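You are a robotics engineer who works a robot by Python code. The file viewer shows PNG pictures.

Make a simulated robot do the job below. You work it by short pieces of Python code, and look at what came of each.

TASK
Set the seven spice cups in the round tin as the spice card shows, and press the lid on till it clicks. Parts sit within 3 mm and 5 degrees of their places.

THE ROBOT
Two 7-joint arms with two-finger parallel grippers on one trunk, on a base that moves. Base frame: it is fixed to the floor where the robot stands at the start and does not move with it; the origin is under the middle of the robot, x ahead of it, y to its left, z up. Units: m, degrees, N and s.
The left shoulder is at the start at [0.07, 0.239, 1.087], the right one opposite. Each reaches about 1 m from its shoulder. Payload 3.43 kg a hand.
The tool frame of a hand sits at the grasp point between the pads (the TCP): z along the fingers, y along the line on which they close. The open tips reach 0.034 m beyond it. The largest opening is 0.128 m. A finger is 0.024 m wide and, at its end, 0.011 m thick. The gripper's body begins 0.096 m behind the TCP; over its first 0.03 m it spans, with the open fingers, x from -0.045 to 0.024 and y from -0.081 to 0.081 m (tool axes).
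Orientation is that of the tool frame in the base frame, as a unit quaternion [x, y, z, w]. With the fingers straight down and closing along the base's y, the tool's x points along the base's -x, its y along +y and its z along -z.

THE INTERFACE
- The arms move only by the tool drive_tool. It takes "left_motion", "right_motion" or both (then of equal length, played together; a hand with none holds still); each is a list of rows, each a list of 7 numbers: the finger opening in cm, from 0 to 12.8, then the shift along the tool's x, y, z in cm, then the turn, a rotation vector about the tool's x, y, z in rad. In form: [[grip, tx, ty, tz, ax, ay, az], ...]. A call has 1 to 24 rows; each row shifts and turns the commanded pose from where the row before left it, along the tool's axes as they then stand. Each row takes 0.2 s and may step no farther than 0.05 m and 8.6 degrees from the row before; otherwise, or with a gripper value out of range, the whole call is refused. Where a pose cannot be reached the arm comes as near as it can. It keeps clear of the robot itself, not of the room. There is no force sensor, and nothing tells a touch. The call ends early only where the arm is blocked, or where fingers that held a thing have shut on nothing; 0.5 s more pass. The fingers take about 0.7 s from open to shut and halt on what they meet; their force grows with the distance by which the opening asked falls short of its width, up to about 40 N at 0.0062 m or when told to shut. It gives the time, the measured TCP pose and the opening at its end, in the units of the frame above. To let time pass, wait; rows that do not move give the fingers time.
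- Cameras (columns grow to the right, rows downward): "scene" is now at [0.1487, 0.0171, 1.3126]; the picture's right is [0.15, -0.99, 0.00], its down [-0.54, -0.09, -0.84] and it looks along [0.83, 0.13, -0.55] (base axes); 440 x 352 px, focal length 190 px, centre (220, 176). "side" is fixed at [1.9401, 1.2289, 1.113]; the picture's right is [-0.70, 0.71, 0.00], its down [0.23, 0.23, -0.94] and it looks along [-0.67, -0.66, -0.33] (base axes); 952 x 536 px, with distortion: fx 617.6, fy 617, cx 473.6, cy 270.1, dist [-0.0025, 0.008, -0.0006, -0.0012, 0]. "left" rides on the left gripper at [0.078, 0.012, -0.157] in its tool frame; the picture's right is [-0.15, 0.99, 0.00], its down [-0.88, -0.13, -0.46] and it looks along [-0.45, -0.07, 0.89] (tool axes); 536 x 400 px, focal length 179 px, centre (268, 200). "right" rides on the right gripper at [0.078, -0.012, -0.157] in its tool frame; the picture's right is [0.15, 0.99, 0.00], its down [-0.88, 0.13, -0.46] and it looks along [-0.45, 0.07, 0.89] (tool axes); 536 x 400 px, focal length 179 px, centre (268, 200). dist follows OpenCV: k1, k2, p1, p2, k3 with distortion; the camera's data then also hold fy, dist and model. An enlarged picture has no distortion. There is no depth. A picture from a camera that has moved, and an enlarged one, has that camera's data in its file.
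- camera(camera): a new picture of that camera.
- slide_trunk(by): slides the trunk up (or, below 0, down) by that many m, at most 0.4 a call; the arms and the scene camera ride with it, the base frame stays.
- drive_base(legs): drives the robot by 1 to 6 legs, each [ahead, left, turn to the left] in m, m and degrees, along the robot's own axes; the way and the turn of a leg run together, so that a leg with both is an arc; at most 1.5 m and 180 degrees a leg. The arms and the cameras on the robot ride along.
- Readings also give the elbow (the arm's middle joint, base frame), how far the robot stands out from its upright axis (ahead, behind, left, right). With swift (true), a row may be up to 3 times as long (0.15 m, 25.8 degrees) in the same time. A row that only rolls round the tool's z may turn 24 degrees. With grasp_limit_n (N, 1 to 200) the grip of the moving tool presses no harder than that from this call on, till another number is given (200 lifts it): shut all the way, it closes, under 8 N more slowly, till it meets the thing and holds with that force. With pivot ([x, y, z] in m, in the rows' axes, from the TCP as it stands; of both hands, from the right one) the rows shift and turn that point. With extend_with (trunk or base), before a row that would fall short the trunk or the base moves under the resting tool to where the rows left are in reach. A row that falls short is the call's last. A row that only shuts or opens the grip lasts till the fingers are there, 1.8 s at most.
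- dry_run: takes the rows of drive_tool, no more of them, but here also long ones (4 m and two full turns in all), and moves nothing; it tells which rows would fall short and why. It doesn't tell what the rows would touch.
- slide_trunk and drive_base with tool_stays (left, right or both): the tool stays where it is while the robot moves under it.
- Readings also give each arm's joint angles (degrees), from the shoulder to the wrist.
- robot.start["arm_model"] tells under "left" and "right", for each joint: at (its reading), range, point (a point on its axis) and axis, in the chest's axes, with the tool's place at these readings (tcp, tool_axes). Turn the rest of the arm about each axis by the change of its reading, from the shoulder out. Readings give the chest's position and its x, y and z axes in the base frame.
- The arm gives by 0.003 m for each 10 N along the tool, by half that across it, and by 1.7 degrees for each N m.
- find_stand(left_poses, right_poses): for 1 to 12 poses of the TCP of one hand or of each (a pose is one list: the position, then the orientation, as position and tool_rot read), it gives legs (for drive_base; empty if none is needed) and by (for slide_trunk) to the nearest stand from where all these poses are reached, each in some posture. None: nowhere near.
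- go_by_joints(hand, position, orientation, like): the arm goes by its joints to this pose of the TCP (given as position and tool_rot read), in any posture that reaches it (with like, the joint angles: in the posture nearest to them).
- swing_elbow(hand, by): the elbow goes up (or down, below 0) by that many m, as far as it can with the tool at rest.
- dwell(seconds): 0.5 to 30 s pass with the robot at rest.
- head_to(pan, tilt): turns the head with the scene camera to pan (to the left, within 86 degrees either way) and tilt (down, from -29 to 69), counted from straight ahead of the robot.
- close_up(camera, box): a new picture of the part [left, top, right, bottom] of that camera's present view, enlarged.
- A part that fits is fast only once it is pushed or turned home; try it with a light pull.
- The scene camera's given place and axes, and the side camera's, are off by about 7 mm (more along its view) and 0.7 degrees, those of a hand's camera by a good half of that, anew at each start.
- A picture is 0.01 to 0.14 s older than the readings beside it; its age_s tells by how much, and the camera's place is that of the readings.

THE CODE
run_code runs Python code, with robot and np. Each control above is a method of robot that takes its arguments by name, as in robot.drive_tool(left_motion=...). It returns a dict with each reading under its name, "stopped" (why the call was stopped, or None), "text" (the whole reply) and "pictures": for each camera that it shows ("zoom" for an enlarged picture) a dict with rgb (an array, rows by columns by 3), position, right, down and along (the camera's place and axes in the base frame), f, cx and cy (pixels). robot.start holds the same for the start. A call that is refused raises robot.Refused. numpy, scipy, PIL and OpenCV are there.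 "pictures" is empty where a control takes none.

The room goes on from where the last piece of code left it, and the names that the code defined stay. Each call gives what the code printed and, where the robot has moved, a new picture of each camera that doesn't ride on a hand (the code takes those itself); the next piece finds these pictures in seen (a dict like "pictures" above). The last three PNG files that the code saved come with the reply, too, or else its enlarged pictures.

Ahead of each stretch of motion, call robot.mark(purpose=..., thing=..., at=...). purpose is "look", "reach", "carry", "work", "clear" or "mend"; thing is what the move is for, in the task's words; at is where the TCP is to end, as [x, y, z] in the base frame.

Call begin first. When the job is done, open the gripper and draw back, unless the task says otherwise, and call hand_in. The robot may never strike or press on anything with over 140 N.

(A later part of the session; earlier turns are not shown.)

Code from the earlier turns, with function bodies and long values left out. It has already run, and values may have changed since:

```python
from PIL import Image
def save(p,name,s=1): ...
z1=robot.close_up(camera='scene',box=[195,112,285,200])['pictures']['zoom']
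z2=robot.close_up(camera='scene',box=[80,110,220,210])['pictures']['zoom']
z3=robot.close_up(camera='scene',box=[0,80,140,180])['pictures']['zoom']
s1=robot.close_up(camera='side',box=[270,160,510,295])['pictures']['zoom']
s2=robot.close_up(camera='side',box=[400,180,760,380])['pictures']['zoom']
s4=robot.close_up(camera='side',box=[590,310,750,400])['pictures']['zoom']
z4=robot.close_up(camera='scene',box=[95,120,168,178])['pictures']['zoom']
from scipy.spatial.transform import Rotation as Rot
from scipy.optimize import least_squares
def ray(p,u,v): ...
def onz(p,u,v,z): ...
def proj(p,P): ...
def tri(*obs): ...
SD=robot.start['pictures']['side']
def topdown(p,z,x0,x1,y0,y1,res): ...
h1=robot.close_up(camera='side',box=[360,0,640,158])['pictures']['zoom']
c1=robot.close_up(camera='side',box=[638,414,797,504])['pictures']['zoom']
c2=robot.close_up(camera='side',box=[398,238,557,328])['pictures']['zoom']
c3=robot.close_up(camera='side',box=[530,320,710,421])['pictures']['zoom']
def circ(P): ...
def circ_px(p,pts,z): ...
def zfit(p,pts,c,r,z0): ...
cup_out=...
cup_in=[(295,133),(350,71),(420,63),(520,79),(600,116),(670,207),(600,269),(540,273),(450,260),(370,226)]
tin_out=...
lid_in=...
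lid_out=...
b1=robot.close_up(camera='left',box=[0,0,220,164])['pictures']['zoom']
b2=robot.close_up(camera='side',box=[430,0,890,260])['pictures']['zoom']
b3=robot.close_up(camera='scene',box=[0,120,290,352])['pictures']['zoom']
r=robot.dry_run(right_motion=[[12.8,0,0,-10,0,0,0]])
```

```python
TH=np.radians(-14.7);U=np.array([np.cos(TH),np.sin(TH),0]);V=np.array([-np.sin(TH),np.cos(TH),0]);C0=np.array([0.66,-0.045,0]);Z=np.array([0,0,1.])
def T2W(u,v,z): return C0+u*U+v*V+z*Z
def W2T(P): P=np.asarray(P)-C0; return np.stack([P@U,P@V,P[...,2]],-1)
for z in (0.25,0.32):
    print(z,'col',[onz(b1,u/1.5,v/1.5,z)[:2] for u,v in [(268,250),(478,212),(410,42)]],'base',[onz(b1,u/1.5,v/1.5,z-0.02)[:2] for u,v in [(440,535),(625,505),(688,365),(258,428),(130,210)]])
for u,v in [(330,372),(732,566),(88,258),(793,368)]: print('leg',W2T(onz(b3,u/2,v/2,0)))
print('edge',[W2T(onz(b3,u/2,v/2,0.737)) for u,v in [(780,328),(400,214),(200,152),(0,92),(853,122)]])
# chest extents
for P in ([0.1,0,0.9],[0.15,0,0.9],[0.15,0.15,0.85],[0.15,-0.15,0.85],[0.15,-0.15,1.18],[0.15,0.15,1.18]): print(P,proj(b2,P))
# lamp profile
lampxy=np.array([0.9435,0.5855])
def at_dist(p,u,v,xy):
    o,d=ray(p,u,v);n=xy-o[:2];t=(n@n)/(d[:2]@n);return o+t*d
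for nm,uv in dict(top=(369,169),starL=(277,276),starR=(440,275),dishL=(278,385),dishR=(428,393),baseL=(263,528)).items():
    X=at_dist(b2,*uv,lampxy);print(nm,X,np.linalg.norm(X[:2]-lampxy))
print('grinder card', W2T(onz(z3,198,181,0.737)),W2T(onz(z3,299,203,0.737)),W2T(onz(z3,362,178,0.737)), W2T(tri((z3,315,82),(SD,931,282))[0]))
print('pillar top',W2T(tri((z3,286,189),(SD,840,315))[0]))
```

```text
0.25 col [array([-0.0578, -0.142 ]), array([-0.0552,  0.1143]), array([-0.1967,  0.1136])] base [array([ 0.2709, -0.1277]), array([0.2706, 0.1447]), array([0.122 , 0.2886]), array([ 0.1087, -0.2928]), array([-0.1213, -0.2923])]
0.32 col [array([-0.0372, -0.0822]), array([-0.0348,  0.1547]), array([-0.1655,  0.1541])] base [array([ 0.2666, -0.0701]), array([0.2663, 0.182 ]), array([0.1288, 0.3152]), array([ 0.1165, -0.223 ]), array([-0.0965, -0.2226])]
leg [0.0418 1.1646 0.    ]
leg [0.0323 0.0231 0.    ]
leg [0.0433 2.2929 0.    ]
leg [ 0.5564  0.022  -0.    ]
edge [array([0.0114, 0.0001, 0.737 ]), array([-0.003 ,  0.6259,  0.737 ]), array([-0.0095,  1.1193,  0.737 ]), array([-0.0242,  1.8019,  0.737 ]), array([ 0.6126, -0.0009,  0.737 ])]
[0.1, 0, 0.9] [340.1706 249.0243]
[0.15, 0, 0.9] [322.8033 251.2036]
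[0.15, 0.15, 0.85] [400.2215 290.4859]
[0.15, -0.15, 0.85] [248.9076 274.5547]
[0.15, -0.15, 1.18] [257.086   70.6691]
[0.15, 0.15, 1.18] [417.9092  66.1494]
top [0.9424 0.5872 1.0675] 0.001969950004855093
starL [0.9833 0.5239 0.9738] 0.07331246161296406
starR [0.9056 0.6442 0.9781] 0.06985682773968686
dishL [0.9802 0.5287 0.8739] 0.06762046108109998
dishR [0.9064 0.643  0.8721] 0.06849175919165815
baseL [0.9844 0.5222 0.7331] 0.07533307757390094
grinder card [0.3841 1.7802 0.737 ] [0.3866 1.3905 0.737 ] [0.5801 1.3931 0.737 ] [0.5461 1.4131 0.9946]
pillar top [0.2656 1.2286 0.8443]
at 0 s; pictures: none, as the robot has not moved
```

```python
AM=robot.start['arm_model']
def rotm(a,t):
    K=np.array([[0,-a[2],a[1]],[a[2],0,-a[0]],[-a[1],a[0],0]]);return np.eye(3)+np.sin(t)*K+(1-np.cos(t))*K@K
MD={}
for h in AM:
    m=AM[h];ax=np.array(m['axis']);ax/=np.linalg.norm(ax,axis=1)[:,None]
    MD[h]=dict(at=np.array(m['at']),rng=np.array(m['range']),pt=np.array(m['point']),ax=ax,tcp=np.array(m['tcp']),R=Rot.from_matrix(np.array(m['tool_axes']).T).as_matrix())
def fk(h,q):
    m=MD[h];R=np.eye(3);t=np.zeros(3);pts=[];axs=[]
    for i in range(7):
        pts.append(R@m['pt'][i]+t);axs.append(R@m['ax'][i])
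        Ri=rotm(m['ax'][i],np.radians(q[i]-m['at'][i]));ti=m['pt'][i]-Ri@m['pt'][i]
        t=R@ti+t;R=R@Ri
    return R@m['tcp']+t,R@m['R'],np.array(pts),np.array(axs)
def swivel(h,pts):
    S,E,W=pts[1],pts[3],pts[5];n=(W-S)/np.linalg.norm(W-S)
    out=np.array([0,1. if h=='left' else -1.,0]);out-=n*(out@n);out/=np.linalg.norm(out)
    up=np.cross(n,out)*(1 if h=='left' else -1)
    return np.degrees(np.arctan2((E-S)@up,(E-S)@out))
def ik(h,p,R,sw,q0=None):
    q0=np.array([30,60,-60,90,90,-70,0.]) if q0 is None else np.array(q0,float)
    def f(q):
        a,B,pts,_=fk(h,q)
        return np.r_[(a-p)*10,Rot.from_matrix(B@R.T).as_rotvec()*2,np.radians(swivel(h,pts)-sw)*0.1]
    rg=MD[h]['rng'];s=least_squares(f,np.clip(q0,rg[:,0]+1,rg[:,1]-1),bounds=(rg[:,0],rg[:,1]))
    return s.x,np.linalg.norm(s.fun[:3])/10
def Rdown(yaw):  # yaw 0: tool x along -x, turning left positive
    return rotm([0,0,1],np.radians(yaw))@np.diag([-1.,1,-1])
# obstacles in table frame
def ring(c,r,z,n=24): a=np.linspace(0,2*np.pi,n,endpoint=False);return np.c_[c[0]+r*np.cos(a),c[1]+r*np.sin(a),np.full(n,z)]
lp=W2T([0.9435,0.5855,0])
LAMP=np.vstack([ring(lp,0.075,0.977),ring(lp,0.069,0.875),ring(lp,0.012,1.05,6),ring(lp,0.001,1.069,1),ring(lp,0.012,1.01,6)])
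ca,cb,cc,cd=[W2T(x) for x in ([1.078,0.197,1.008],[1.023,-0.094,1.008],[0.945,0.224,0.737],[0.896,-0.074,0.737])]
CARD=np.array([(ca*(1-s)+cb*s)*(1-t)+(cc*(1-s)+cd*s)*t for s in np.linspace(0,1,16) for t in np.linspace(0,1,12)])
def segd(P,a,b):
    t=np.clip((P-a)@(b-a)/((b-a)@(b-a)),0,1);return np.linalg.norm(P-a-t[:,None]*(b-a),axis=1).min()
def boxd(Q,lo,hi): return np.linalg.norm(np.maximum(np.maximum(np.array(lo)-Q,Q-np.array(hi)),0),axis=1).min()
def clear(P,pts,tcp,R):
    Q=(P-tcp)@R
    arm=min(segd(P,pts[1],pts[3])-0.065,segd(P,pts[3],pts[5])-0.052)
    hand=min(segd(P,pts[5],tcp-R[:,2]*0.15)-0.045,boxd(Q,[-0.03,-0.081,-0.15],[0.03,0.081,-0.085]),boxd(Q,[-0.046,-0.02,-0.14],[0.0,0.02,-0.095]),boxd(Q,[0.04,-0.035,-0.19],[0.1,0.035,-0.145]),segd(P,tcp-R[:,2]*0.1,tcp+R[:,2]*0.034)-0.033)
    return round(arm,3),round(hand,3)
TG=dict(turmeric=('left',0.110,0.933,-45),cumin=('left',0.127,0.825,-90),coriander=('left',0.469,1.243,0),lid=('left',0.46,1.046,-20),tinL=('left',0.484,0.70,-45),
 mustard=('right',0.065,0.346,45),salt=('right',0.076,0.498,70),fennel=('right',0.44,0.377,-20),chilli=('right',0.503,0.109,0),tinR=('right',0.484,0.79,45))
for u0,v0,zs in [(-0.15,0.68,1.35),(-0.17,0.66,1.31)]:
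    print('stand',u0,v0,zs);ch=np.array([u0,v0,zs])
    for k,(h,u,v,yaw) in TG.items():
        for z in (0.794,0.86):
          for sw in (0,):
            p=np.array([u,v,z]);q,e=ik(h,p-ch,Rdown(yaw),sw);a,B,pts,_=fk(h,q)
            print(' ',k,z,sw,np.round(q),round(e,3),'sw',round(swivel(h,pts)),'lamp',clear(LAMP,pts+ch,p,B),'card',clear(CARD,pts+ch,p,B))
for h in MD: print(h,swivel(h,MD[h]['pt']))
```

```text
stand -0.15 0.68 1.35
  turmeric 0.794 0 [ 31.  56. -90. 133.  32. -79.  38.] 0.0 sw 0 lamp (np.float64(0.132), np.float64(0.108)) card (np.float64(0.582), np.float64(0.551))
  turmeric 0.86 0 [ 37.  58. -90. 142.  37. -85.  41.] 0.0 sw 0 lamp (np.float64(0.161), np.float64(0.102)) card (np.float64(0.591), np.float64(0.56))
  cumin 0.794 0 [ 33.  39. -90. 129.  33. -90.   0.] 0.0 sw 0 lamp (np.float64(0.035), np.float64(0.024)) card (np.float64(0.475), np.float64(0.46))
  cumin 0.86 0 [ 39.  39. -90. 138.  40. -97.   6.] 0.0 sw 0 lamp (np.float64(0.086), np.float64(0.022)) card (np.float64(0.486), np.float64(0.467))
  coriander 0.794 0 [ 60.  50. -90.  52.  89. -60.   3.] 0.0 sw 0 lamp (np.float64(0.35), np.float64(0.506)) card (np.float64(0.73), np.float64(0.83))
  coriander 0.86 0 [ 65.  55. -90.  62.  87. -65.   8.] 0.0 sw 0 lamp (np.float64(0.353), np.float64(0.505)) card (np.float64(0.73), np.float64(0.827))
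  lid 0.794 0 [ 59.  45. -90.  76.  73. -64.  16.] 0.0 sw 0 lamp (np.float64(0.344), np.float64(0.343)) card (np.float64(0.664), np.float64(0.634))
  lid 0.86 0 [ 65.  48. -90.  84.  75. -70.  19.] 0.0 sw 0 lamp (np.float64(0.35), np.float64(0.341)) card (np.float64(0.669), np.float64(0.631))
  tinL 0.794 0 [ 60.   9. -90.  63.  65. -73.  13.] 0.0 sw 0 lamp (np.float64(0.205), np.float64(0.207)) card (np.float64(0.335), np.float64(0.307))
  tinL 0.86 0 [ 66.  12. -90.  72.  69. -78.  17.] 0.0 sw 0 lamp (np.float64(0.24), np.float64(0.209)) card (np.float64(0.344), np.float64(0.3))
  mustard 0.794 0 [ 25.  69. -90. 135.  27. -68.  34.] 0.0 sw 0 lamp (np.float64(0.218), np.float64(0.199)) card (np.float64(0.207), np.float64(0.112))
  mustard 0.86 0 [ 30.  73. -90. 144.  32. -73.  35.] 0.002 sw 0 lamp (np.float64(0.239), np.float64(0.196)) card (np.float64(0.234), np.float64(0.135))
  salt 0.794 0 [ 26.  45. -90. 135.  26. -90.  20.] 0.0 sw 0 lamp (np.float64(0.073), np.float64(0.068)) card (np.float64(0.207), np.float64(0.163))
  salt 0.86 0 [ 32.  44. -90. 144.  34. -98.  25.] 0.004 sw 0 lamp (np.float64(0.108), np.float64(0.064)) card (np.float64(0.198), np.float64(0.184))
  fennel 0.794 0 [ 58.  42. -90.  84.  68. -67.  66.] 0.0 sw 0 lamp (np.float64(0.323), np.float64(0.265)) card (np.float64(0.017), np.float64(0.038))
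  fennel 0.86 0 [ 64.  45. -90.  91.  71. -72.  69.] 0.0 sw 0 lamp (np.float64(0.338), np.float64(0.267)) card (np.float64(0.07), np.float64(0.033))
  chilli 0.794 0 [ 61.  43. -90.  38.  93. -61.  -6.] 0.0 sw 0 lamp (np.float64(0.347), np.float64(0.535)) card (np.float64(0.037), np.float64(0.048))
  chilli 0.86 0 [ 66.  50. -90.  51.  89. -67.   2.] 0.0 sw 0 lamp (np.float64(0.355), np.float64(0.534)) card (np.float64(0.086), np.float64(0.042))
  tinR 0.794 0 [ 60. -10. -90.  41.  66. -72.  10.] 0.0 sw 0 lamp (np.float64(0.15), np.float64(0.206)) card (np.float64(0.192), np.float64(0.368))
  tinR 0.86 0 [ 66.  -6. -90.  53.  69. -78.  17.] 0.0 sw 0 lamp (np.float64(0.19), np.float64(0.208)) card (np.float64(0.183), np.float64(0.367))
stand -0.17 0.66 1.31
  turmeric 0.794 0 [ 37.  60. -90. 137.  38. -79.  37.] 0.0 sw 0 lamp (np.float64(0.132), np.float64(0.108)) card (np.float64(0.582), np.float64(0.551))
  turmeric 0.86 0 [ 45.  62. -90. 144.  46. -84.  39.] 0.004 sw 0 lamp (np.float64(0.16), np.float64(0.102)) card (np.float64(0.589), np.float64(0.56))
  cumin 0.794 0 [ 39.  42. -90. 134.  39. -91.   1.] 0.0 sw 0 lamp (np.float64(0.035), np.float64(0.024)) card (np.float64(0.475), np.float64(0.46))
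  cumin 0.86 0 [ 47.  42. -90. 142.  47. -96.   7.] 0.0 sw 0 lamp (np.float64(0.086), np.float64(0.022)) card (np.float64(0.486), np.float64(0.467))
  coriander 0.794 0 [ 64.  50. -90.  49.  91. -64.  -1.] 0.0 sw 0 lamp (np.float64(0.322), np.float64(0.506)) card (np.float64(0.711), np.float64(0.83))
  coriander 0.86 0 [ 69.  55. -90.  58.  89. -69.   3.] 0.0 sw 0 lamp (np.float64(0.326), np.float64(0.505)) card (np.float64(0.711), np.float64(0.827))
  lid 0.794 0 [ 63.  46. -90.  76.  76. -67.  12.] 0.0 sw 0 lamp (np.float64(0.317), np.float64(0.343)) card (np.float64(0.664), np.float64(0.634))
  lid 0.86 0 [ 69.  49. -90.  83.  78. -73.  15.] 0.0 sw 0 lamp (np.float64(0.323), np.float64(0.341)) card (np.float64(0.669), np.float64(0.631))
  tinL 0.794 0 [ 64.  12. -90.  66.  69. -75.  12.] 0.0 sw 0 lamp (np.float64(0.199), np.float64(0.207)) card (np.float64(0.335), np.float64(0.307))
  tinL 0.86 0 [ 70.  14. -90.  73.  73. -80.  15.] 0.0 sw 0 lamp (np.float64(0.233), np.float64(0.209)) card (np.float64(0.344), np.float64(0.3))
  mustard 0.794 0 [ 31.  68. -90. 140.  32. -75.  36.] 0.0 sw 0 lamp (np.float64(0.218), np.float64(0.199)) card (np.float64(0.207), np.float64(0.112))
  mustard 0.86 0 [ 40.  71. -89. 144.  46. -76.  32.] 0.017 sw 0 lamp (np.float64(0.241), np.float64(0.197)) card (np.float64(0.206), np.float64(0.137))
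  salt 0.794 0 [ 32.  41. -90. 139.  33. -96.  24.] 0.0 sw 0 lamp (np.float64(0.073), np.float64(0.068)) card (np.float64(0.186), np.float64(0.163))
  salt 0.86 0 [  41.   39.  -90.  144.   46. -102.   30.] 0.012 sw 0 lamp (np.float64(0.098), np.float64(0.061)) card (np.float64(0.153), np.float64(0.182))
  fennel 0.794 0 [ 63.  40. -90.  85.  70. -71.  68.] 0.0 sw 0 lamp (np.float64(0.323), np.float64(0.265)) card (np.float64(0.011), np.float64(0.038))
  fennel 0.86 0 [ 68.  43. -90.  91.  74. -76.  70.] 0.0 sw 0 lamp (np.float64(0.338), np.float64(0.267)) card (np.float64(0.065), np.float64(0.033))
  chilli 0.794 0 [ 65.  44. -90.  43.  90. -65.  -1.] 0.0 sw 0 lamp (np.float64(0.348), np.float64(0.535)) card (np.float64(0.029), np.float64(0.048))
  chilli 0.86 0 [ 70.  49. -90.  54.  88. -71.   5.] 0.0 sw 0 lamp (np.float64(0.353), np.float64(0.534)) card (np.float64(0.079), np.float64(0.042))
  tinR 0.794 0 [ 64. -14. -90.  35.  70. -74.   7.] 0.0 sw 0 lamp (np.float64(0.132), np.float64(0.206)) card (np.float64(0.197), np.float64(0.368))
  tinR 0.86 0 [ 70. -10. -90.  48.  73. -79.  14.] 0.0 sw 0 lamp (np.float64(0.174), np.float64(0.208)) card (np.float64(0.184), np.float64(0.367))
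left 42.19180624495786
right -31.348418668099125
at 0 s; pictures: none, as the robot has not moved
```

```python
def show(r):
    print(r['text'])
goal=T2W(-0.20,0.71,0)[:2]-np.array([0,0.001]);th=TH
Vm=np.array([[np.sin(th)/th,-(1-np.cos(th))/th],[(1-np.cos(th))/th,np.sin(th)/th]])
al=np.linalg.solve(Vm,goal);print(goal,al)
robot.mark(purpose='reach',thing='turmeric spice cup',at=[1.0,0.831,0.795])
r=robot.slide_trunk(by=0.27);print(r['stopped'],r['right_position'],r['left_position'])
assert r['right_position'][2]>1.18
r=robot.drive_base(legs=[[float(al[0]),float(al[1]),float(np.degrees(th))]]);print(r['stopped'])
r=robot.head_to(pan=0,tilt=62);show(r);ST=r
print(W2T(np.array(r['chest position'])))
```

```text
[0.6467 0.6915] [0.5545 0.7707]
None [0.7136, -0.1189, 1.2095] [0.2917, 0.6341, 1.2832]
None
time_s: 11.0
left_position: [1.1051, 1.2127, 1.2836]
left_tool_rot: [0.14, 0.99, 0.0, -0.001]
left_gripper_width: 0.1277
left_joint angles: [44.7, 120.2, -40.0, 113.8, 112.6, -89.3, 3.1]
left_elbow: [0.772, 1.2961, 1.515]
right_position: [1.3026, 0.3715, 1.2097]
right_tool_rot: [0.139, 0.99, -0.001, -0.001]
right_gripper_width: 0.1282
right_joint angles: [81.6, 16.8, -57.8, 73.0, 72.1, -115.4, 49.8]
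right_elbow: [1.0259, 0.2262, 1.3113]
trunk travel left (down, up): [-0.836, 0.104]
robot x, y, heading: [0.6505, 0.6868, -16.0]
stands out: [0.771, 0.299, 0.716, 0.422]
chest position: [0.6555, 0.6857, 1.3551]
chest axes: [[0.9613, -0.2755, -0.003], [0.2755, 0.9613, -0.0017], [0.0034, 0.0008, 1.0]]
head pan, tilt: [0.0, 61.9]
[-0.1898  0.7056  1.3551]
at 11 s; pictures: scene, side
```

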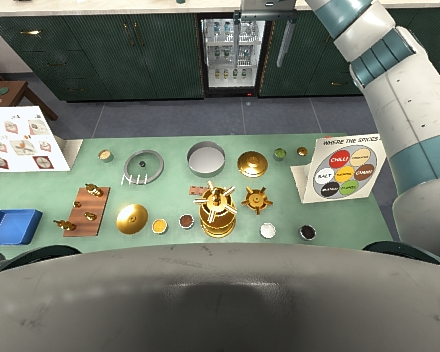

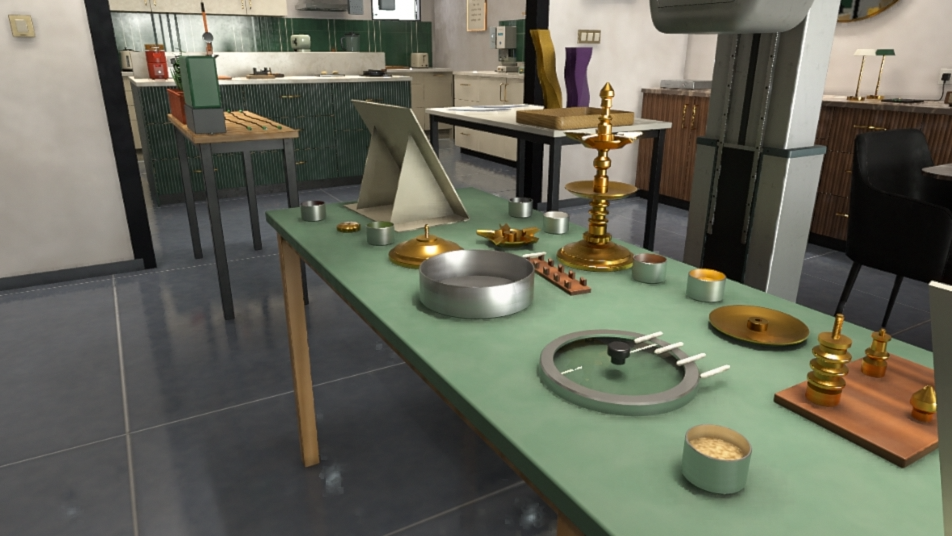

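```python
def cu(cam,box): return robot.close_up(camera=cam,box=[int(round(b)) for b in box])['pictures']['zoom']
def cam(c): return robot.camera(camera=c)['pictures'][c]
def strip(ps,name,s=1):
    im=Image.fromarray(np.hstack([np.array(p['rgb']).astype(np.uint8) for p in ps]))
    im.resize((int(im.width*s),int(im.height*s)),Image.LANCZOS).save(name)
t1=cu('scene',[170,130,244,189]);t2=cu('scene',[145,175,245,255]);t3=cu('scene',[92,138,166,197]);t4=cu('scene',[255,130,329,189]);t5=cu('scene',[250,190,324,249]);t6=cu('scene',[290,125,390,205])
strip([t1,t2],'a.png',2);strip([t3,t4],'b.png',2);strip([t5,t6],'c.png',2)
```

```text
at 11 s; pictures: a.png, b.png, c.png
```

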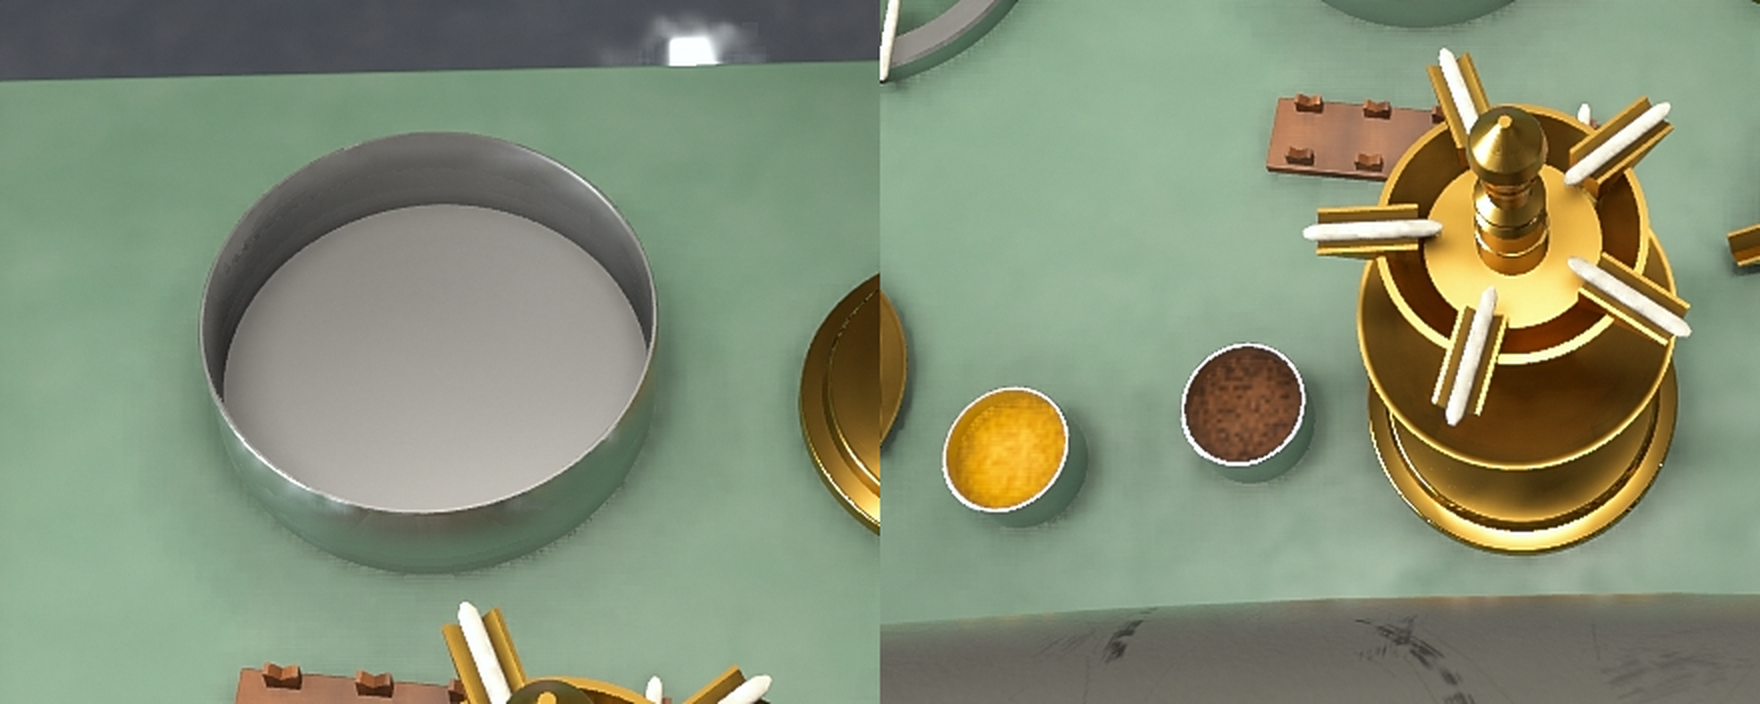

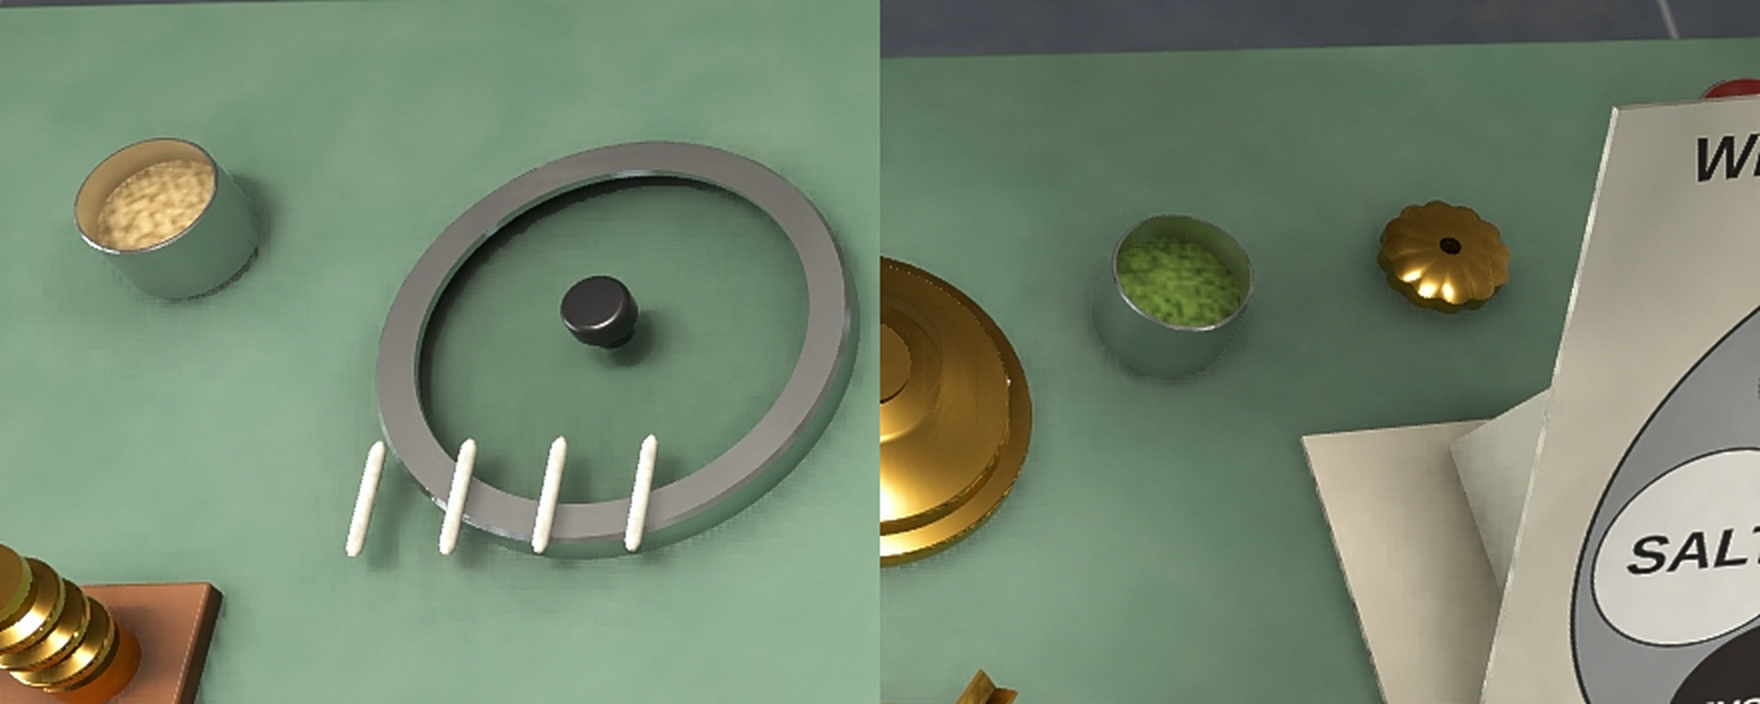

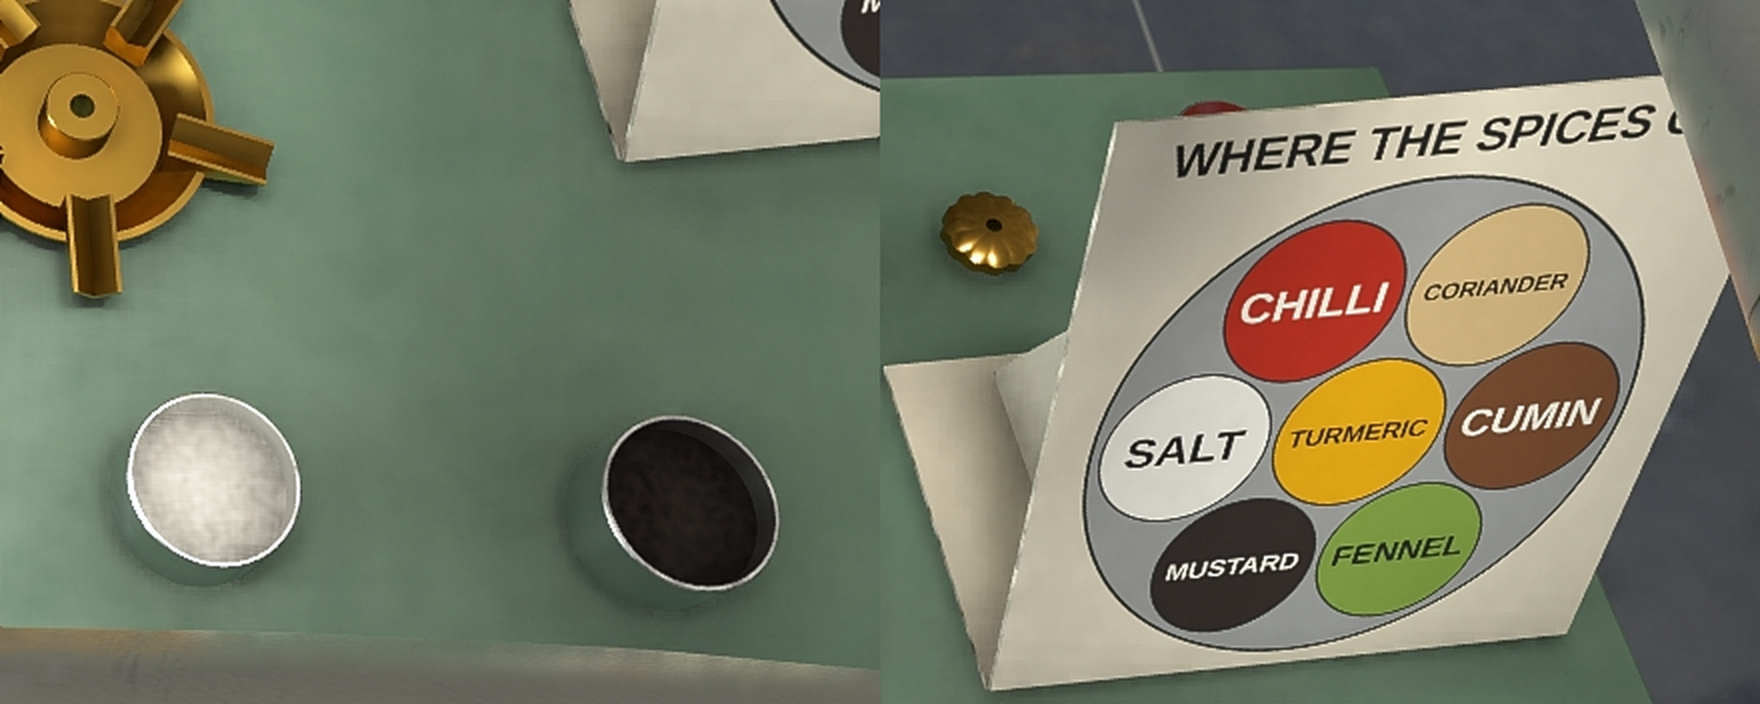

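```python
Lf=cam('left');Rf=cam('right');strip([Lf,Rf],'a.png',1.6)
def look(c,P,half,full=None,minw=None):
    full=full or cam(c);H,W=np.array(full['rgb']).shape[:2]
    P=np.asarray(P,float)
    pts=proj(full,ring(P,half,P[2]));lo=pts.min(0);hi=pts.max(0);ce=(lo+hi)/2
    w=max(hi[0]-lo[0],(hi[1]-lo[1])*W/H,minw or W/6);w=min(w,W);h=w*H/W
    ce=np.clip(ce,[w/2,h/2],[W-w/2,H-h/2])
    return cu(c,[ce[0]-w/2,ce[1]-h/2,ce[0]+w/2,ce[1]+h/2])
r1=look('right',T2W(0.43,0.745,0.77),0.125,Rf);r2=look('right',T2W(0.46,0.24,0.77),0.15,Rf)
l1=look('left',T2W(0.12,0.88,0.77),0.12,Lf);l2=look('left',T2W(0.40,1.12,0.77),0.17,Lf)
strip([r1,r2],'b.png',1.6);strip([l1,l2],'c.png',1.6)
```

```text
at 11 s; pictures: a.png, b.png, c.png
```

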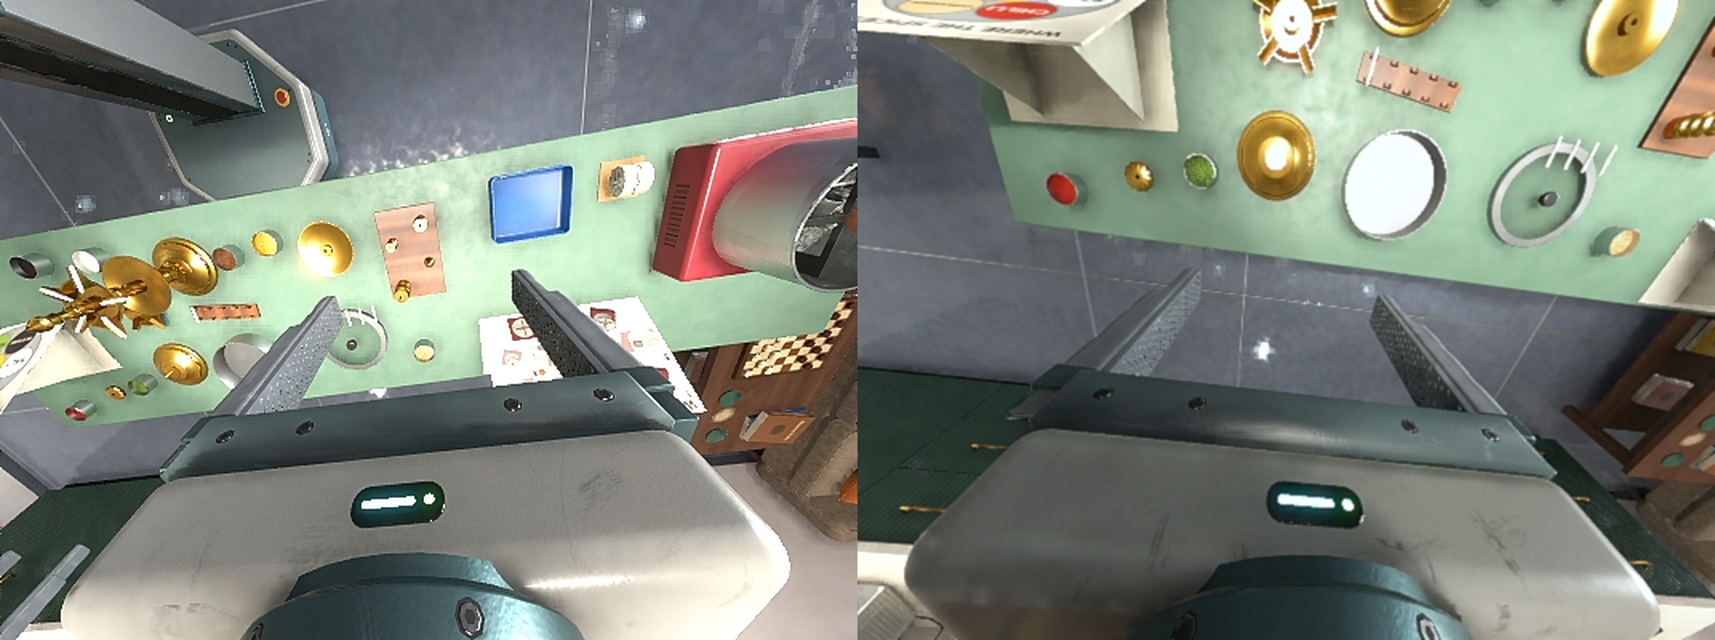

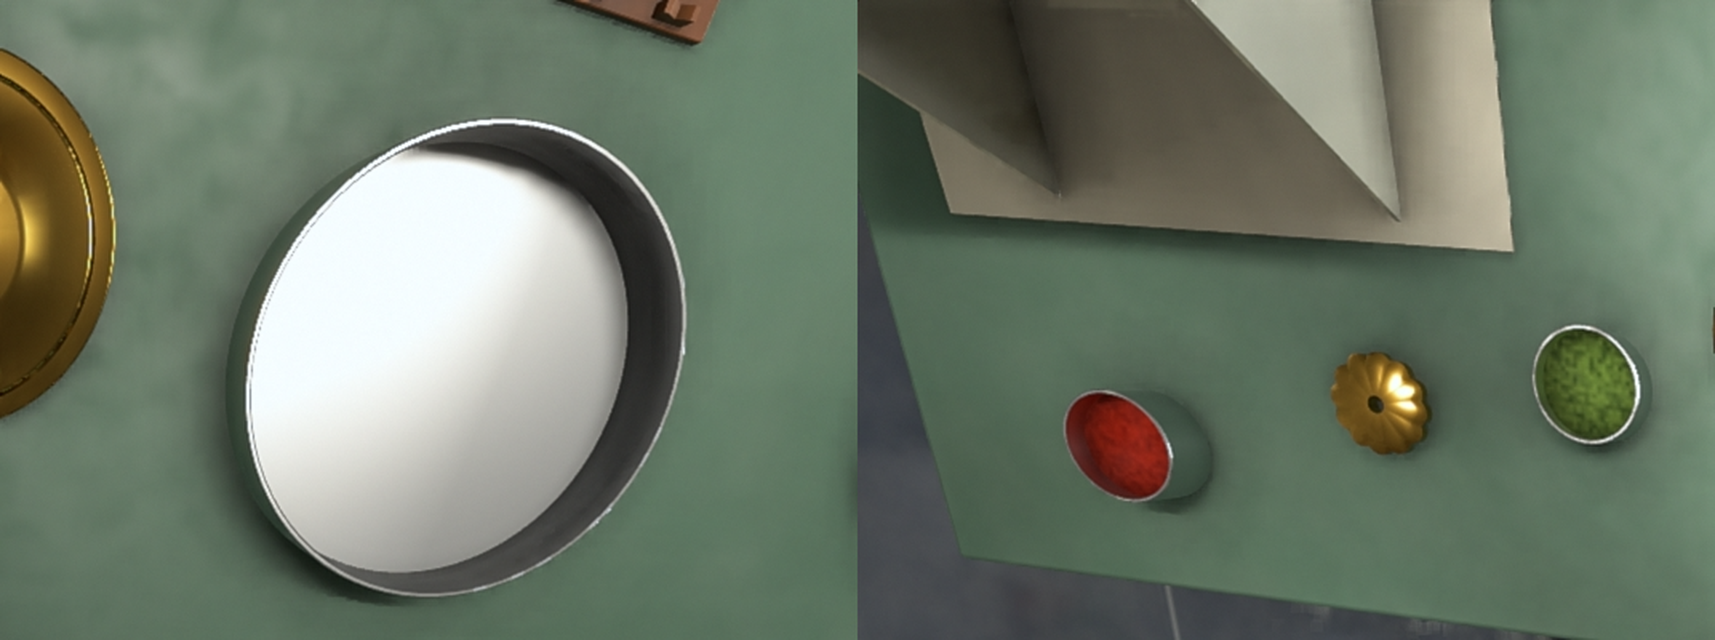

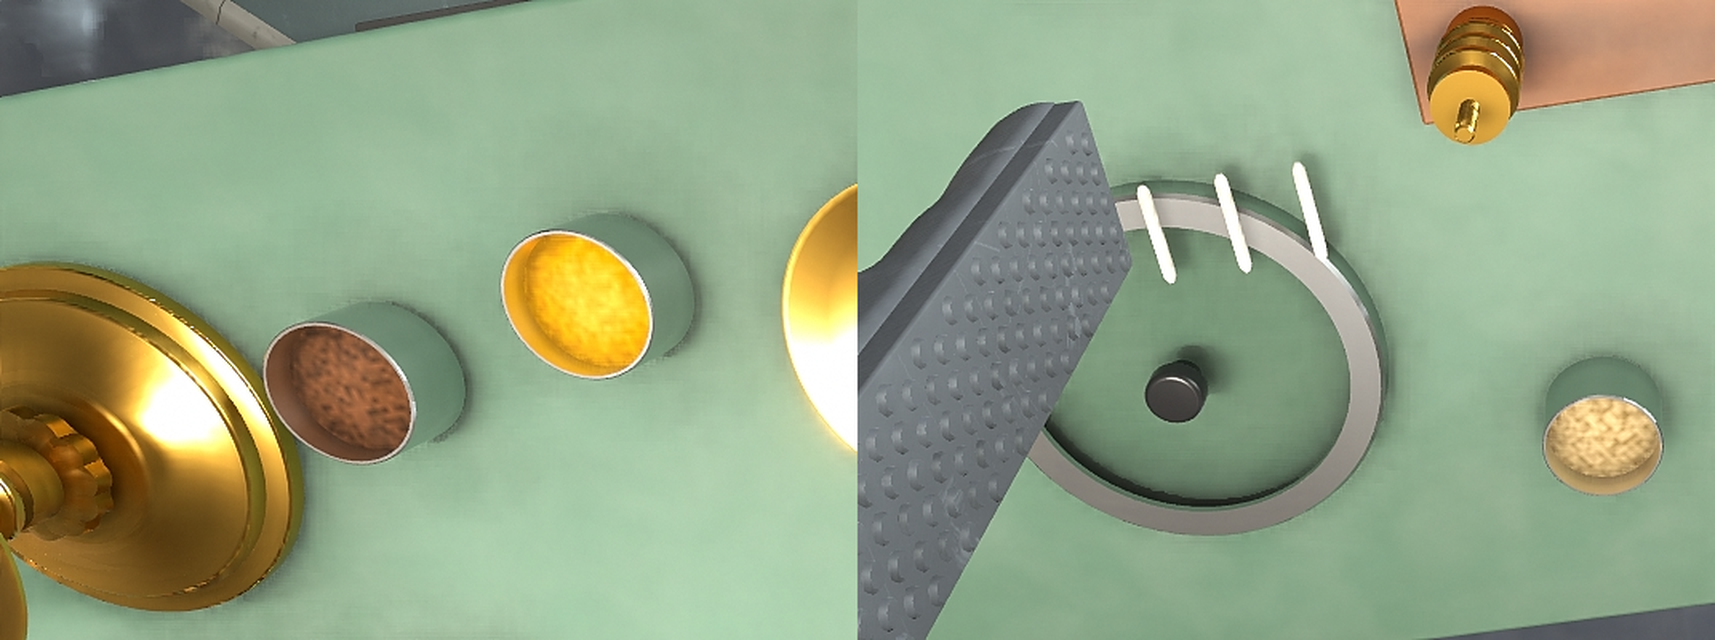

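```python
CIR=[];PTS=[]
def addc(name,c,p,pts,s=1,off=0,w=1): CIR.append((name,c,p,np.array([((u-off)/s,v/s) for u,v in pts]),w))
def addp(name,c,p,uv,s=1,off=0): PTS.append((name,c,p,np.array([(uv[0]-off)/s,uv[1]/s])))
addc('tin','scene',t1,[(201,330),(430,132),(656,310),(430,513),(300,487),(560,475),(300,170),(560,164)],2)
addc('turmeric','scene',t2,[(944,460),(1017,388),(1068,440),(996,512)],2,880)
addc('cumin','scene',t2,[(1183,410),(1249,343),(1305,399),(1239,466)],2,880)
addc('coriander','scene',t3,[(75,213),(168,139),(218,180),(126,254)],2)
addc('fennel','scene',t4,[(1113,262),(1170,215),(1253,283),(1196,330)],2,880)
addc('salt','scene',t5,[(129,470),(203,394),(299,490),(226,566)],2)
addc('mustard','scene',t5,[(605,484),(671,417),(777,522),(711,589)],2)
addc('tin','right',r1,[(249,400),(505,122),(684,315),(425,595),(340,195),(600,514),(315,555),(620,163)],1.6)
addc('chilli','right',r2,[(1065,428),(1102,391),(1172,462),(1135,500)],1.6,857.6)
addc('fennel','right',r2,[(1535,377),(1581,326),(1639,391),(1593,442)],1.6,857.6)
addc('turmeric','left',l1,[(502,285),(557,230),(652,324),(597,378)],1.6)
addc('cumin','left',l1,[(264,370),(315,322),(414,415),(363,462)],1.6)
addc('coriander','left',l2,[(1544,443),(1601,395),(1663,446),(1606,494)],1.6,857.6)
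addc('coriander','side',c1,[(291,131),(420,61.5),(520,77),(675,208),(540,278),(370,231)])
addc('tin','side',c2,[(131,182),(470,69),(812,182),(470,294),(250,95),(700,98),(250,266),(700,266)])
addc('chilli','side',s1,[(121,174),(170,162),(218,171),(170,184)])
addc('fennel','side',s1,[(383,261),(438,244),(491,258),(438,275)])
addc('mustard','side',s2,[(287,57),(318,50),(349,57),(318,64.5)])
addc('salt','side',s2,[(378,95),(412,86.5),(446,96),(412,104.5)])
addc('cumin','side',s2,[(616,209),(657,197),(705,213),(664,224)])
addc('turmeric','side',s2,[(763,251),(803,239),(861,259),(820,271)])
addc('mustard','scene',z2,[(318,270),(338,258),(356,268),(336,281)])
addc('salt','scene',z2,[(237.5,244),(258,232.5),(277,242),(256,254)])
addc('tin','scene',z2,[(222.5,129),(272,109),(310.5,123),(260,144)])
addc('cumin','scene',z4,[(249,549),(338,507),(378,523),(290,567)],2)
addc('turmeric','scene',z4,[(58,524),(150,483),(189,498),(98,540)],2)
addp('lamptop','scene',t2,(1504,122),2,880);addp('lamptop','side',b2,(369,170));addp('lamptop','scene',z2,(139,36.5))
for i,(a,b,c,d) in enumerate([((181,319),(832,337),(353,554),(1297,163)),((250,289),(657,399),(379,442),(1323,259)),((225,329),(689,265),(445,554),(1219,175)),((295,298),(516,323),(470,439),(1247,271)),((270,339),(556,200),(539,553),(1142,186)),((338,308),(386,252),(560,437),(1172,282))]):
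    addp('w%d'%i,'scene',z4,a,2);addp('w%d'%i,'side',s4,b);addp('w%d'%i,'scene',t3,c,2);addp('w%d'%i,'left',l2,d,1.6,857.6)
addp('footL','scene',t4,(1302,437),2,880);addp('footL','right',r2,(1513,251),1.6,857.6);addp('footL','side',s1,(507,286))
addp('footR','right',r2,(951,213),1.6,857.6);addp('footR','side',s1,(291,180))
addp('cardBL','scene',t5,(624,161),2);addp('cardBL','scene',z1,(78,279));addp('cardBL','side',s1,(792,235))
addp('cardBR','scene',t6,(1567,633),2,880);addp('cardBR','scene',z1,(309,324))
addp('cardTL','scene',t4,(1616,110),2,880);addp('cardTL','scene',z1,(112.5,48.5));addp('cardTL','side',h1,(172,367))
addp('cardTR','scene',z1,(353,71));addp('cardTR','side',SD,(353.5,100))
addp('nut','scene',t4,(1450,246),2,880);addp('nut','right',r2,(1376,405),1.6,857.6);addp('nut','side',s1,(311,254))
CAL={c:np.zeros(6) for c in ('scene','side','left','right')}
def fix(p,c,e=None):
    e=CAL[c] if e is None else e
    B=np.array([p['right'],p['down'],p['along']]).T;B2=B@Rot.from_rotvec(e[3:]).as_matrix()
    q=dict(p);q['position']=np.array(p['position'])+B@e[:3];q['right'],q['down'],q['along']=B2.T;return q
OBJ=dict(tin=[1.262,0.568],turmeric=[1,0.831],cumin=[0.989,0.722],coriander=[1.425,1.042],fennel=[1.18,0.21],chilli=[1.175,-0.065],salt=[0.858,0.418],mustard=[0.81,0.274])
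def rays(p,uv):
    d=np.outer((uv[:,0]-p['cx'])/p['f'],p['right'])+np.outer((uv[:,1]-p['cy'])/p.get('fy',p['f']),p['down'])+np.array(p['along']);return d
def onzs(p,uv,z):
    d=rays(p,np.asarray(uv,float));o=np.array(p['position']);return o+d*((z-o[2])/d[:,2])[:,None]
G=dict(zc=0.773,rc=0.029,zt=0.788,rt=0.094);EXTRA=[]
def bundle(verbose=True):
    on=list(OBJ);pn=sorted({a[0] for a in PTS})
    P0=[tri(*[(fix(p,c),*uv) for n,c,p,uv in PTS if n==k])[0] for k in pn]
    x0=np.r_[np.concatenate(list(CAL.values())),list(G.values()),np.concatenate([OBJ[k] for k in on]),np.concatenate(P0)]
    def un(x):
        cal={c:x[6*i:6*i+6] for i,c in enumerate(CAL)};g=dict(zip(G,x[24:28]));ob={k:x[28+2*i:30+2*i] for i,k in enumerate(on)};j=28+2*len(on)
        return cal,g,ob,{k:x[j+3*i:j+3*i+3] for i,k in enumerate(pn)}
    def f(x,rep=False):
        cal,g,ob,pp=un(x);res=[]
        for c,e in cal.items():
            k=1 if c in('scene','side') else 0.55;res+=[e[:3]/(0.005*k),e[3:]/np.radians(0.5*k)]
        for n,c,p,uv,w in CIR:
            q=fix(p,c,cal[c]);z,r=(g['zt'],g['rt']) if n.startswith('tin') else (g['zc'],g['rc'])
            P=onzs(q,uv,z);d=P[:,:2]-ob[n];dn=np.linalg.norm(d,axis=1);nn=d/dn[:,None]
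            v=P-q['position'];dist=np.linalg.norm(v,axis=1);k=np.abs(v[:,2])/np.hypot(v[:,2],(v[:,:2]*nn).sum(1))
            e=(dn-r)*k;res.append(w*e/(0.0003+dist*0.0008))
            if rep: print(n,c,round(float(np.sqrt(np.mean(e**2))*1000),2),end='; ')
        for n,c,p,uv in PTS:
            q=fix(p,c,cal[c]);dist=np.linalg.norm(pp[n]-q['position']);e=(proj(q,pp[n])-uv)/p['f']*dist;res.append(e/(0.0003+dist*0.001))
            if rep and np.linalg.norm(e)>0.002: print(n,c,np.round(e*1000,1),end='; ')
        for fn in EXTRA: res.append(fn(cal,g))
        return np.concatenate(res)
    s=least_squares(f,x0,loss='soft_l1',x_scale=0.001);cal,g,ob,pp=un(s.x);CAL.update(cal);G.update(g);OBJ.update(ob)
    if verbose:
        f(s.x,True);print();sd=np.sqrt(np.diag(np.linalg.inv(s.jac.T@s.jac)))
        for c in cal: print(c,np.round(cal[c][:3]*1000,1),np.round(np.degrees(cal[c][3:]),2))
        print({k:round(float(v),4) for k,v in g.items()},sd[24:30])
        for k in ob: print(k,ob[k],W2T(np.r_[ob[k],0])[:2])
    return pp
PP=bundle()
for k in PP: print(k,PP[k],W2T(PP[k]))
```

```text
tin scene 0.5; turmeric scene 0.14; cumin scene 0.34; coriander scene 0.31; fennel scene 0.26; salt scene 0.24; mustard scene 0.41; tin right 0.62; chilli right 0.36; fennel right 0.22; turmeric left 0.15; cumin left 0.17; coriander left 0.22; coriander side 0.25; tin side 0.27; chilli side 0.36; fennel side 0.54; mustard side 0.29; salt side 0.48; cumin side 0.49; turmeric side 0.22; mustard scene 0.26; salt scene 2.35; tin scene 2.57; cumin scene 0.34; turmeric scene 0.42; cardTR side [-0.9 -5.5]; 
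scene [-0.   0.1 -2.1] [-0.01 -0.29  0.72]
side [ 0.9  1.2 -1.2] [-0.28 -0.13 -0.07]
left [ 1.8  0.6 -0.2] [-0.06  0.16  0.01]
right [-0.9 -0.6 -0.9] [ 0.01  0.18 -0.05]
{'zc': 0.7739, 'rc': 0.0282, 'zt': 0.788, 'rt': 0.0908} [0.0019 0.0001 0.002  0.0003 0.0014 0.0021]
tin [1.2739 0.5784] [0.4356 0.7587]
turmeric [1.0122 0.8412] [0.1158 0.9465]
cumin [1.0012 0.7327] [0.1327 0.8388]
coriander [1.4388 1.0514] [0.4751 1.2582]
fennel [1.1979 0.2242] [0.452  0.3969]
chilli [ 1.1931 -0.043 ] [0.5152 0.1372]
salt [0.8721 0.4293] [0.0848 0.5126]
mustard [0.8204 0.2817] [0.0723 0.3567]
cardBL [0.9408 0.2282 0.7402] [0.2023 0.3355 0.7402]
cardBR [ 0.8847 -0.0673  0.7408] [0.223  0.0355 0.7408]
cardTL [1.0875 0.2012 1.001 ] [0.351  0.3466 1.001 ]
cardTR [ 1.0262 -0.0935  1.0049] [0.3665 0.046  1.0049]
footL [1.1278 0.1924 0.7389] [0.3922 0.3484 0.7389]
footR [ 1.0715 -0.1016  0.7395] [0.4124 0.0497 0.7395]
lamptop [0.977  0.6066 1.0628] [0.1413 0.7107 1.0628]
nut [1.1906 0.0964 0.7505] [0.4773 0.2715 0.7505]
w0 [1.2563 0.9854 0.7568] [0.3153 1.148  0.7568]
w1 [1.3039 0.9722 0.7563] [0.3647 1.1473 0.7563]
w2 [1.2467 0.9509 0.7568] [0.3148 1.1122 0.7568]
w3 [1.2948 0.9374 0.7564] [0.3648 1.1114 0.7564]
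w4 [1.2372 0.9163 0.7565] [0.3143 1.0763 0.7565]
w5 [1.2854 0.903  0.7566] [0.3643 1.0757 0.7566]
at 11 s; pictures: none, as the robot has not moved
```

```python
from scipy.interpolate import PchipInterpolator, BSpline
lp=W2T(PP['lamptop']);t2f=fix(t2,'scene')
tips=np.array([W2T(onz(t2f,(u-880)/2,v/2,0.975)) for u,v in [(1304,233),(1444,49),(1670,105),(1689,334),(1452,424)]]);print(tips,tips.mean(0),np.linalg.norm(tips-tips.mean(0),axis=1))
lc=tips.mean(0)
LAMP=np.vstack([ring(lc,0.05,0.97),ring(lc,0.066,0.875),ring(lc,0.013,1.045,6),ring(lc,0.001,1.066,1),ring(lc,0.013,1.01,6)]+[ring(t,0.007,0.975,6) for t in lc+(tips-lc)*0.92])
ca,cb,cc,cd=[W2T(PP[k]) for k in('cardTL','cardTR','cardBL','cardBR')]
CARD=np.array([(ca*(1-s)+cb*s)*(1-t)+(cc*(1-s)+cd*s)*t for s in np.linspace(0,1,16) for t in np.linspace(0,1,12)])
LAMPW=np.array([T2W(*p) for p in LAMP]);CARDW=np.array([T2W(*p) for p in CARD])
def Ry(yaw): return Rdown(yaw+np.degrees(TH))
def pose(h,r=None):
    r=r or ST;return np.array(r[h+'_position']),Rot.from_quat(r[h+'_tool_rot']).as_matrix()
GRIP={'left':12.8,'right':12.8};CMD={h:pose(h) for h in('left','right')}
def plan(h,wps,R1=None,grip=None,step=0.04,n=None,start=None,gfrac=0.8,rspan=(0,1),deg=2):
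    p0,R0=start or CMD[h];R1=R0 if R1 is None else R1
    C=np.vstack([p0]+[np.asarray(w,float) for w in wps]);k=min(deg,len(C)-1)
    kn=np.r_[[0]*k,np.linspace(0,1,len(C)-k+1),[1]*k];D=BSpline(kn,C,k)(np.linspace(0,1,600))
    s=np.r_[0,np.cumsum(np.linalg.norm(np.diff(D,axis=0),axis=1))];Ln=s[-1]
    rv=Rot.from_matrix(R0.T@R1).as_rotvec();ang=np.degrees(np.linalg.norm(rv))
    if n is None: n=int(np.ceil(max(Ln/step,ang/7.5/(rspan[1]-rspan[0]))*1.35))+1
    n=min(n,24);t=(np.arange(n)+0.5)/n;w=np.minimum(1,np.minimum(t,1-t)/0.25);fr=np.cumsum(w)/w.sum()
    g0=GRIP[h];g1=g0 if grip is None else grip;out=[]
    for x in fr:
        p=np.array([np.interp(x*Ln,s,D[:,i]) for i in range(3)]) if Ln>1e-9 else p0
        out.append((g0+(g1-g0)*min(1,x/gfrac),p,R0@Rot.from_rotvec(rv*np.clip((x-rspan[0])/(rspan[1]-rspan[0]),0,1)).as_matrix()))
    return out
def torows(h,pl):
    p,R=CMD[h];rows=[]
    for g,p1,R1 in pl:
        rows.append([float(g)]+[float(x) for x in R.T@(p1-p)*100]+[float(x) for x in Rot.from_matrix(R.T@R1).as_rotvec()]);p,R=p1,R1
    return rows
def chest(r=None):
    r=r or ST;return np.array(r['chest position']),Rot.from_matrix(np.array(r['chest axes']).T).as_matrix()
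def armstate(h):
    c,B=chest();q=ST[h+'_joint angles'];a,R,pts,_=fk(h,q);W=pts@B.T+c;p,Rt=pose(h)
    print(h,'q',q,'sw',round(swivel(h,pts)),'lamp',np.array(clear(LAMPW,W,p,Rt)),'card',np.array(clear(CARDW,W,p,Rt)),'chest',W2T(c))
def check(h,pl,sw,every=2):
    c,B=chest();q=ST[h+'_joint angles']
    for g,p,R in pl[::-1][::every][::-1]:
        q,e=ik(h,B.T@(p-c),B.T@R,sw,q);a,_,pts,_=fk(h,q);W=pts@B.T+c
        print('  ',W2T(p),np.round(q),round(e,3),'lamp',np.array(clear(LAMPW,W,p,R)),'card',np.array(clear(CARDW,W,p,R)))
LOG=[]
def run(left=None,right=None,**kw):
    global ST
    pls={h:pl for h,pl in(('left',left),('right',right)) if pl}
    n=max(len(p) for p in pls.values());pls={h:p+[p[-1]]*(n-len(p)) for h,p in pls.items()}
    before={h:pose(h) for h in pls};cb={h:CMD[h] for h in pls}
    r=robot.drive_tool(**{h+'_motion':torows(h,p) for h,p in pls.items()},**kw);ST=r
    if r['stopped']: print('STOPPED',r['stopped'])
    for h,pl in pls.items():
        GRIP[h]=pl[-1][0];CMD[h]=(pl[-1][1],pl[-1][2]);p,R=pose(h)
        print(h,'t',r['time_s'],'at',W2T(p),'err mm',np.round((p-CMD[h][0])*1000,1),'deg',np.round(np.degrees(Rot.from_matrix(R@CMD[h][1].T).as_rotvec()),2),'grip',r[h+'_gripper_width']);armstate(h)
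        LOG.append((h,cb[h],before[h],CMD[h],(p,R)))
        if r['stopped']: CMD[h]=(p,R)
    return r
def O(k,z): return np.r_[OBJ[k],z]
pl=plan('right',[O('salt',0.93)+0.04*U-0.01*V,O('salt',0.845)],Ry(40),grip=1.5,step=0.045)
check('right',pl,-15,3)
print(robot.dry_run(right_motion=torows('right',pl))['text'])
```

```text
[[0.1402 0.7845 0.975 ]
 [0.2121 0.734  0.975 ]
 [0.1858 0.65   0.975 ]
 [0.0984 0.6493 0.975 ]
 [0.0698 0.7319 0.975 ]] [0.1413 0.7099 0.975 ] [0.0746 0.0748 0.0747 0.0743 0.0747]
   [0.5125 0.5654 1.2073] [  90.   20.  -74.   73.   85. -105.   52.] 0.0 lamp [0.366 0.357] card [0.302 0.289]
   [0.4617 0.5572 1.1707] [  85.   26.  -74.   88.   85. -104.   55.] 0.0 lamp [0.37  0.298] card [0.274 0.241]
   [0.3676 0.5426 1.1012] [  75.   34.  -72.  109.   81. -103.   59.] 0.0 lamp [0.338 0.197] card [0.23  0.175]
   [0.2733 0.5289 1.0284] [  62.   39.  -71.  125.   73. -103.   59.] 0.0 lamp [0.247 0.117] card [0.2   0.162]
   [0.1817 0.5173 0.9519] [  45.   42.  -70.  136.   58. -104.   53.] 0.0 lamp [0.179 0.078] card [0.204 0.158]
   [0.1059 0.5113 0.8763] [  27.   44.  -69.  139.   41. -102.   43.] 0.0 lamp [0.142 0.057] card [0.237 0.179]
   [0.0848 0.5126 0.845 ] [  21.   43.  -70.  137.   35. -100.   38.] 0.0 lamp [0.121 0.069] card [0.246 0.184]
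every row is in reach
at 11 s; pictures: scene, side
```

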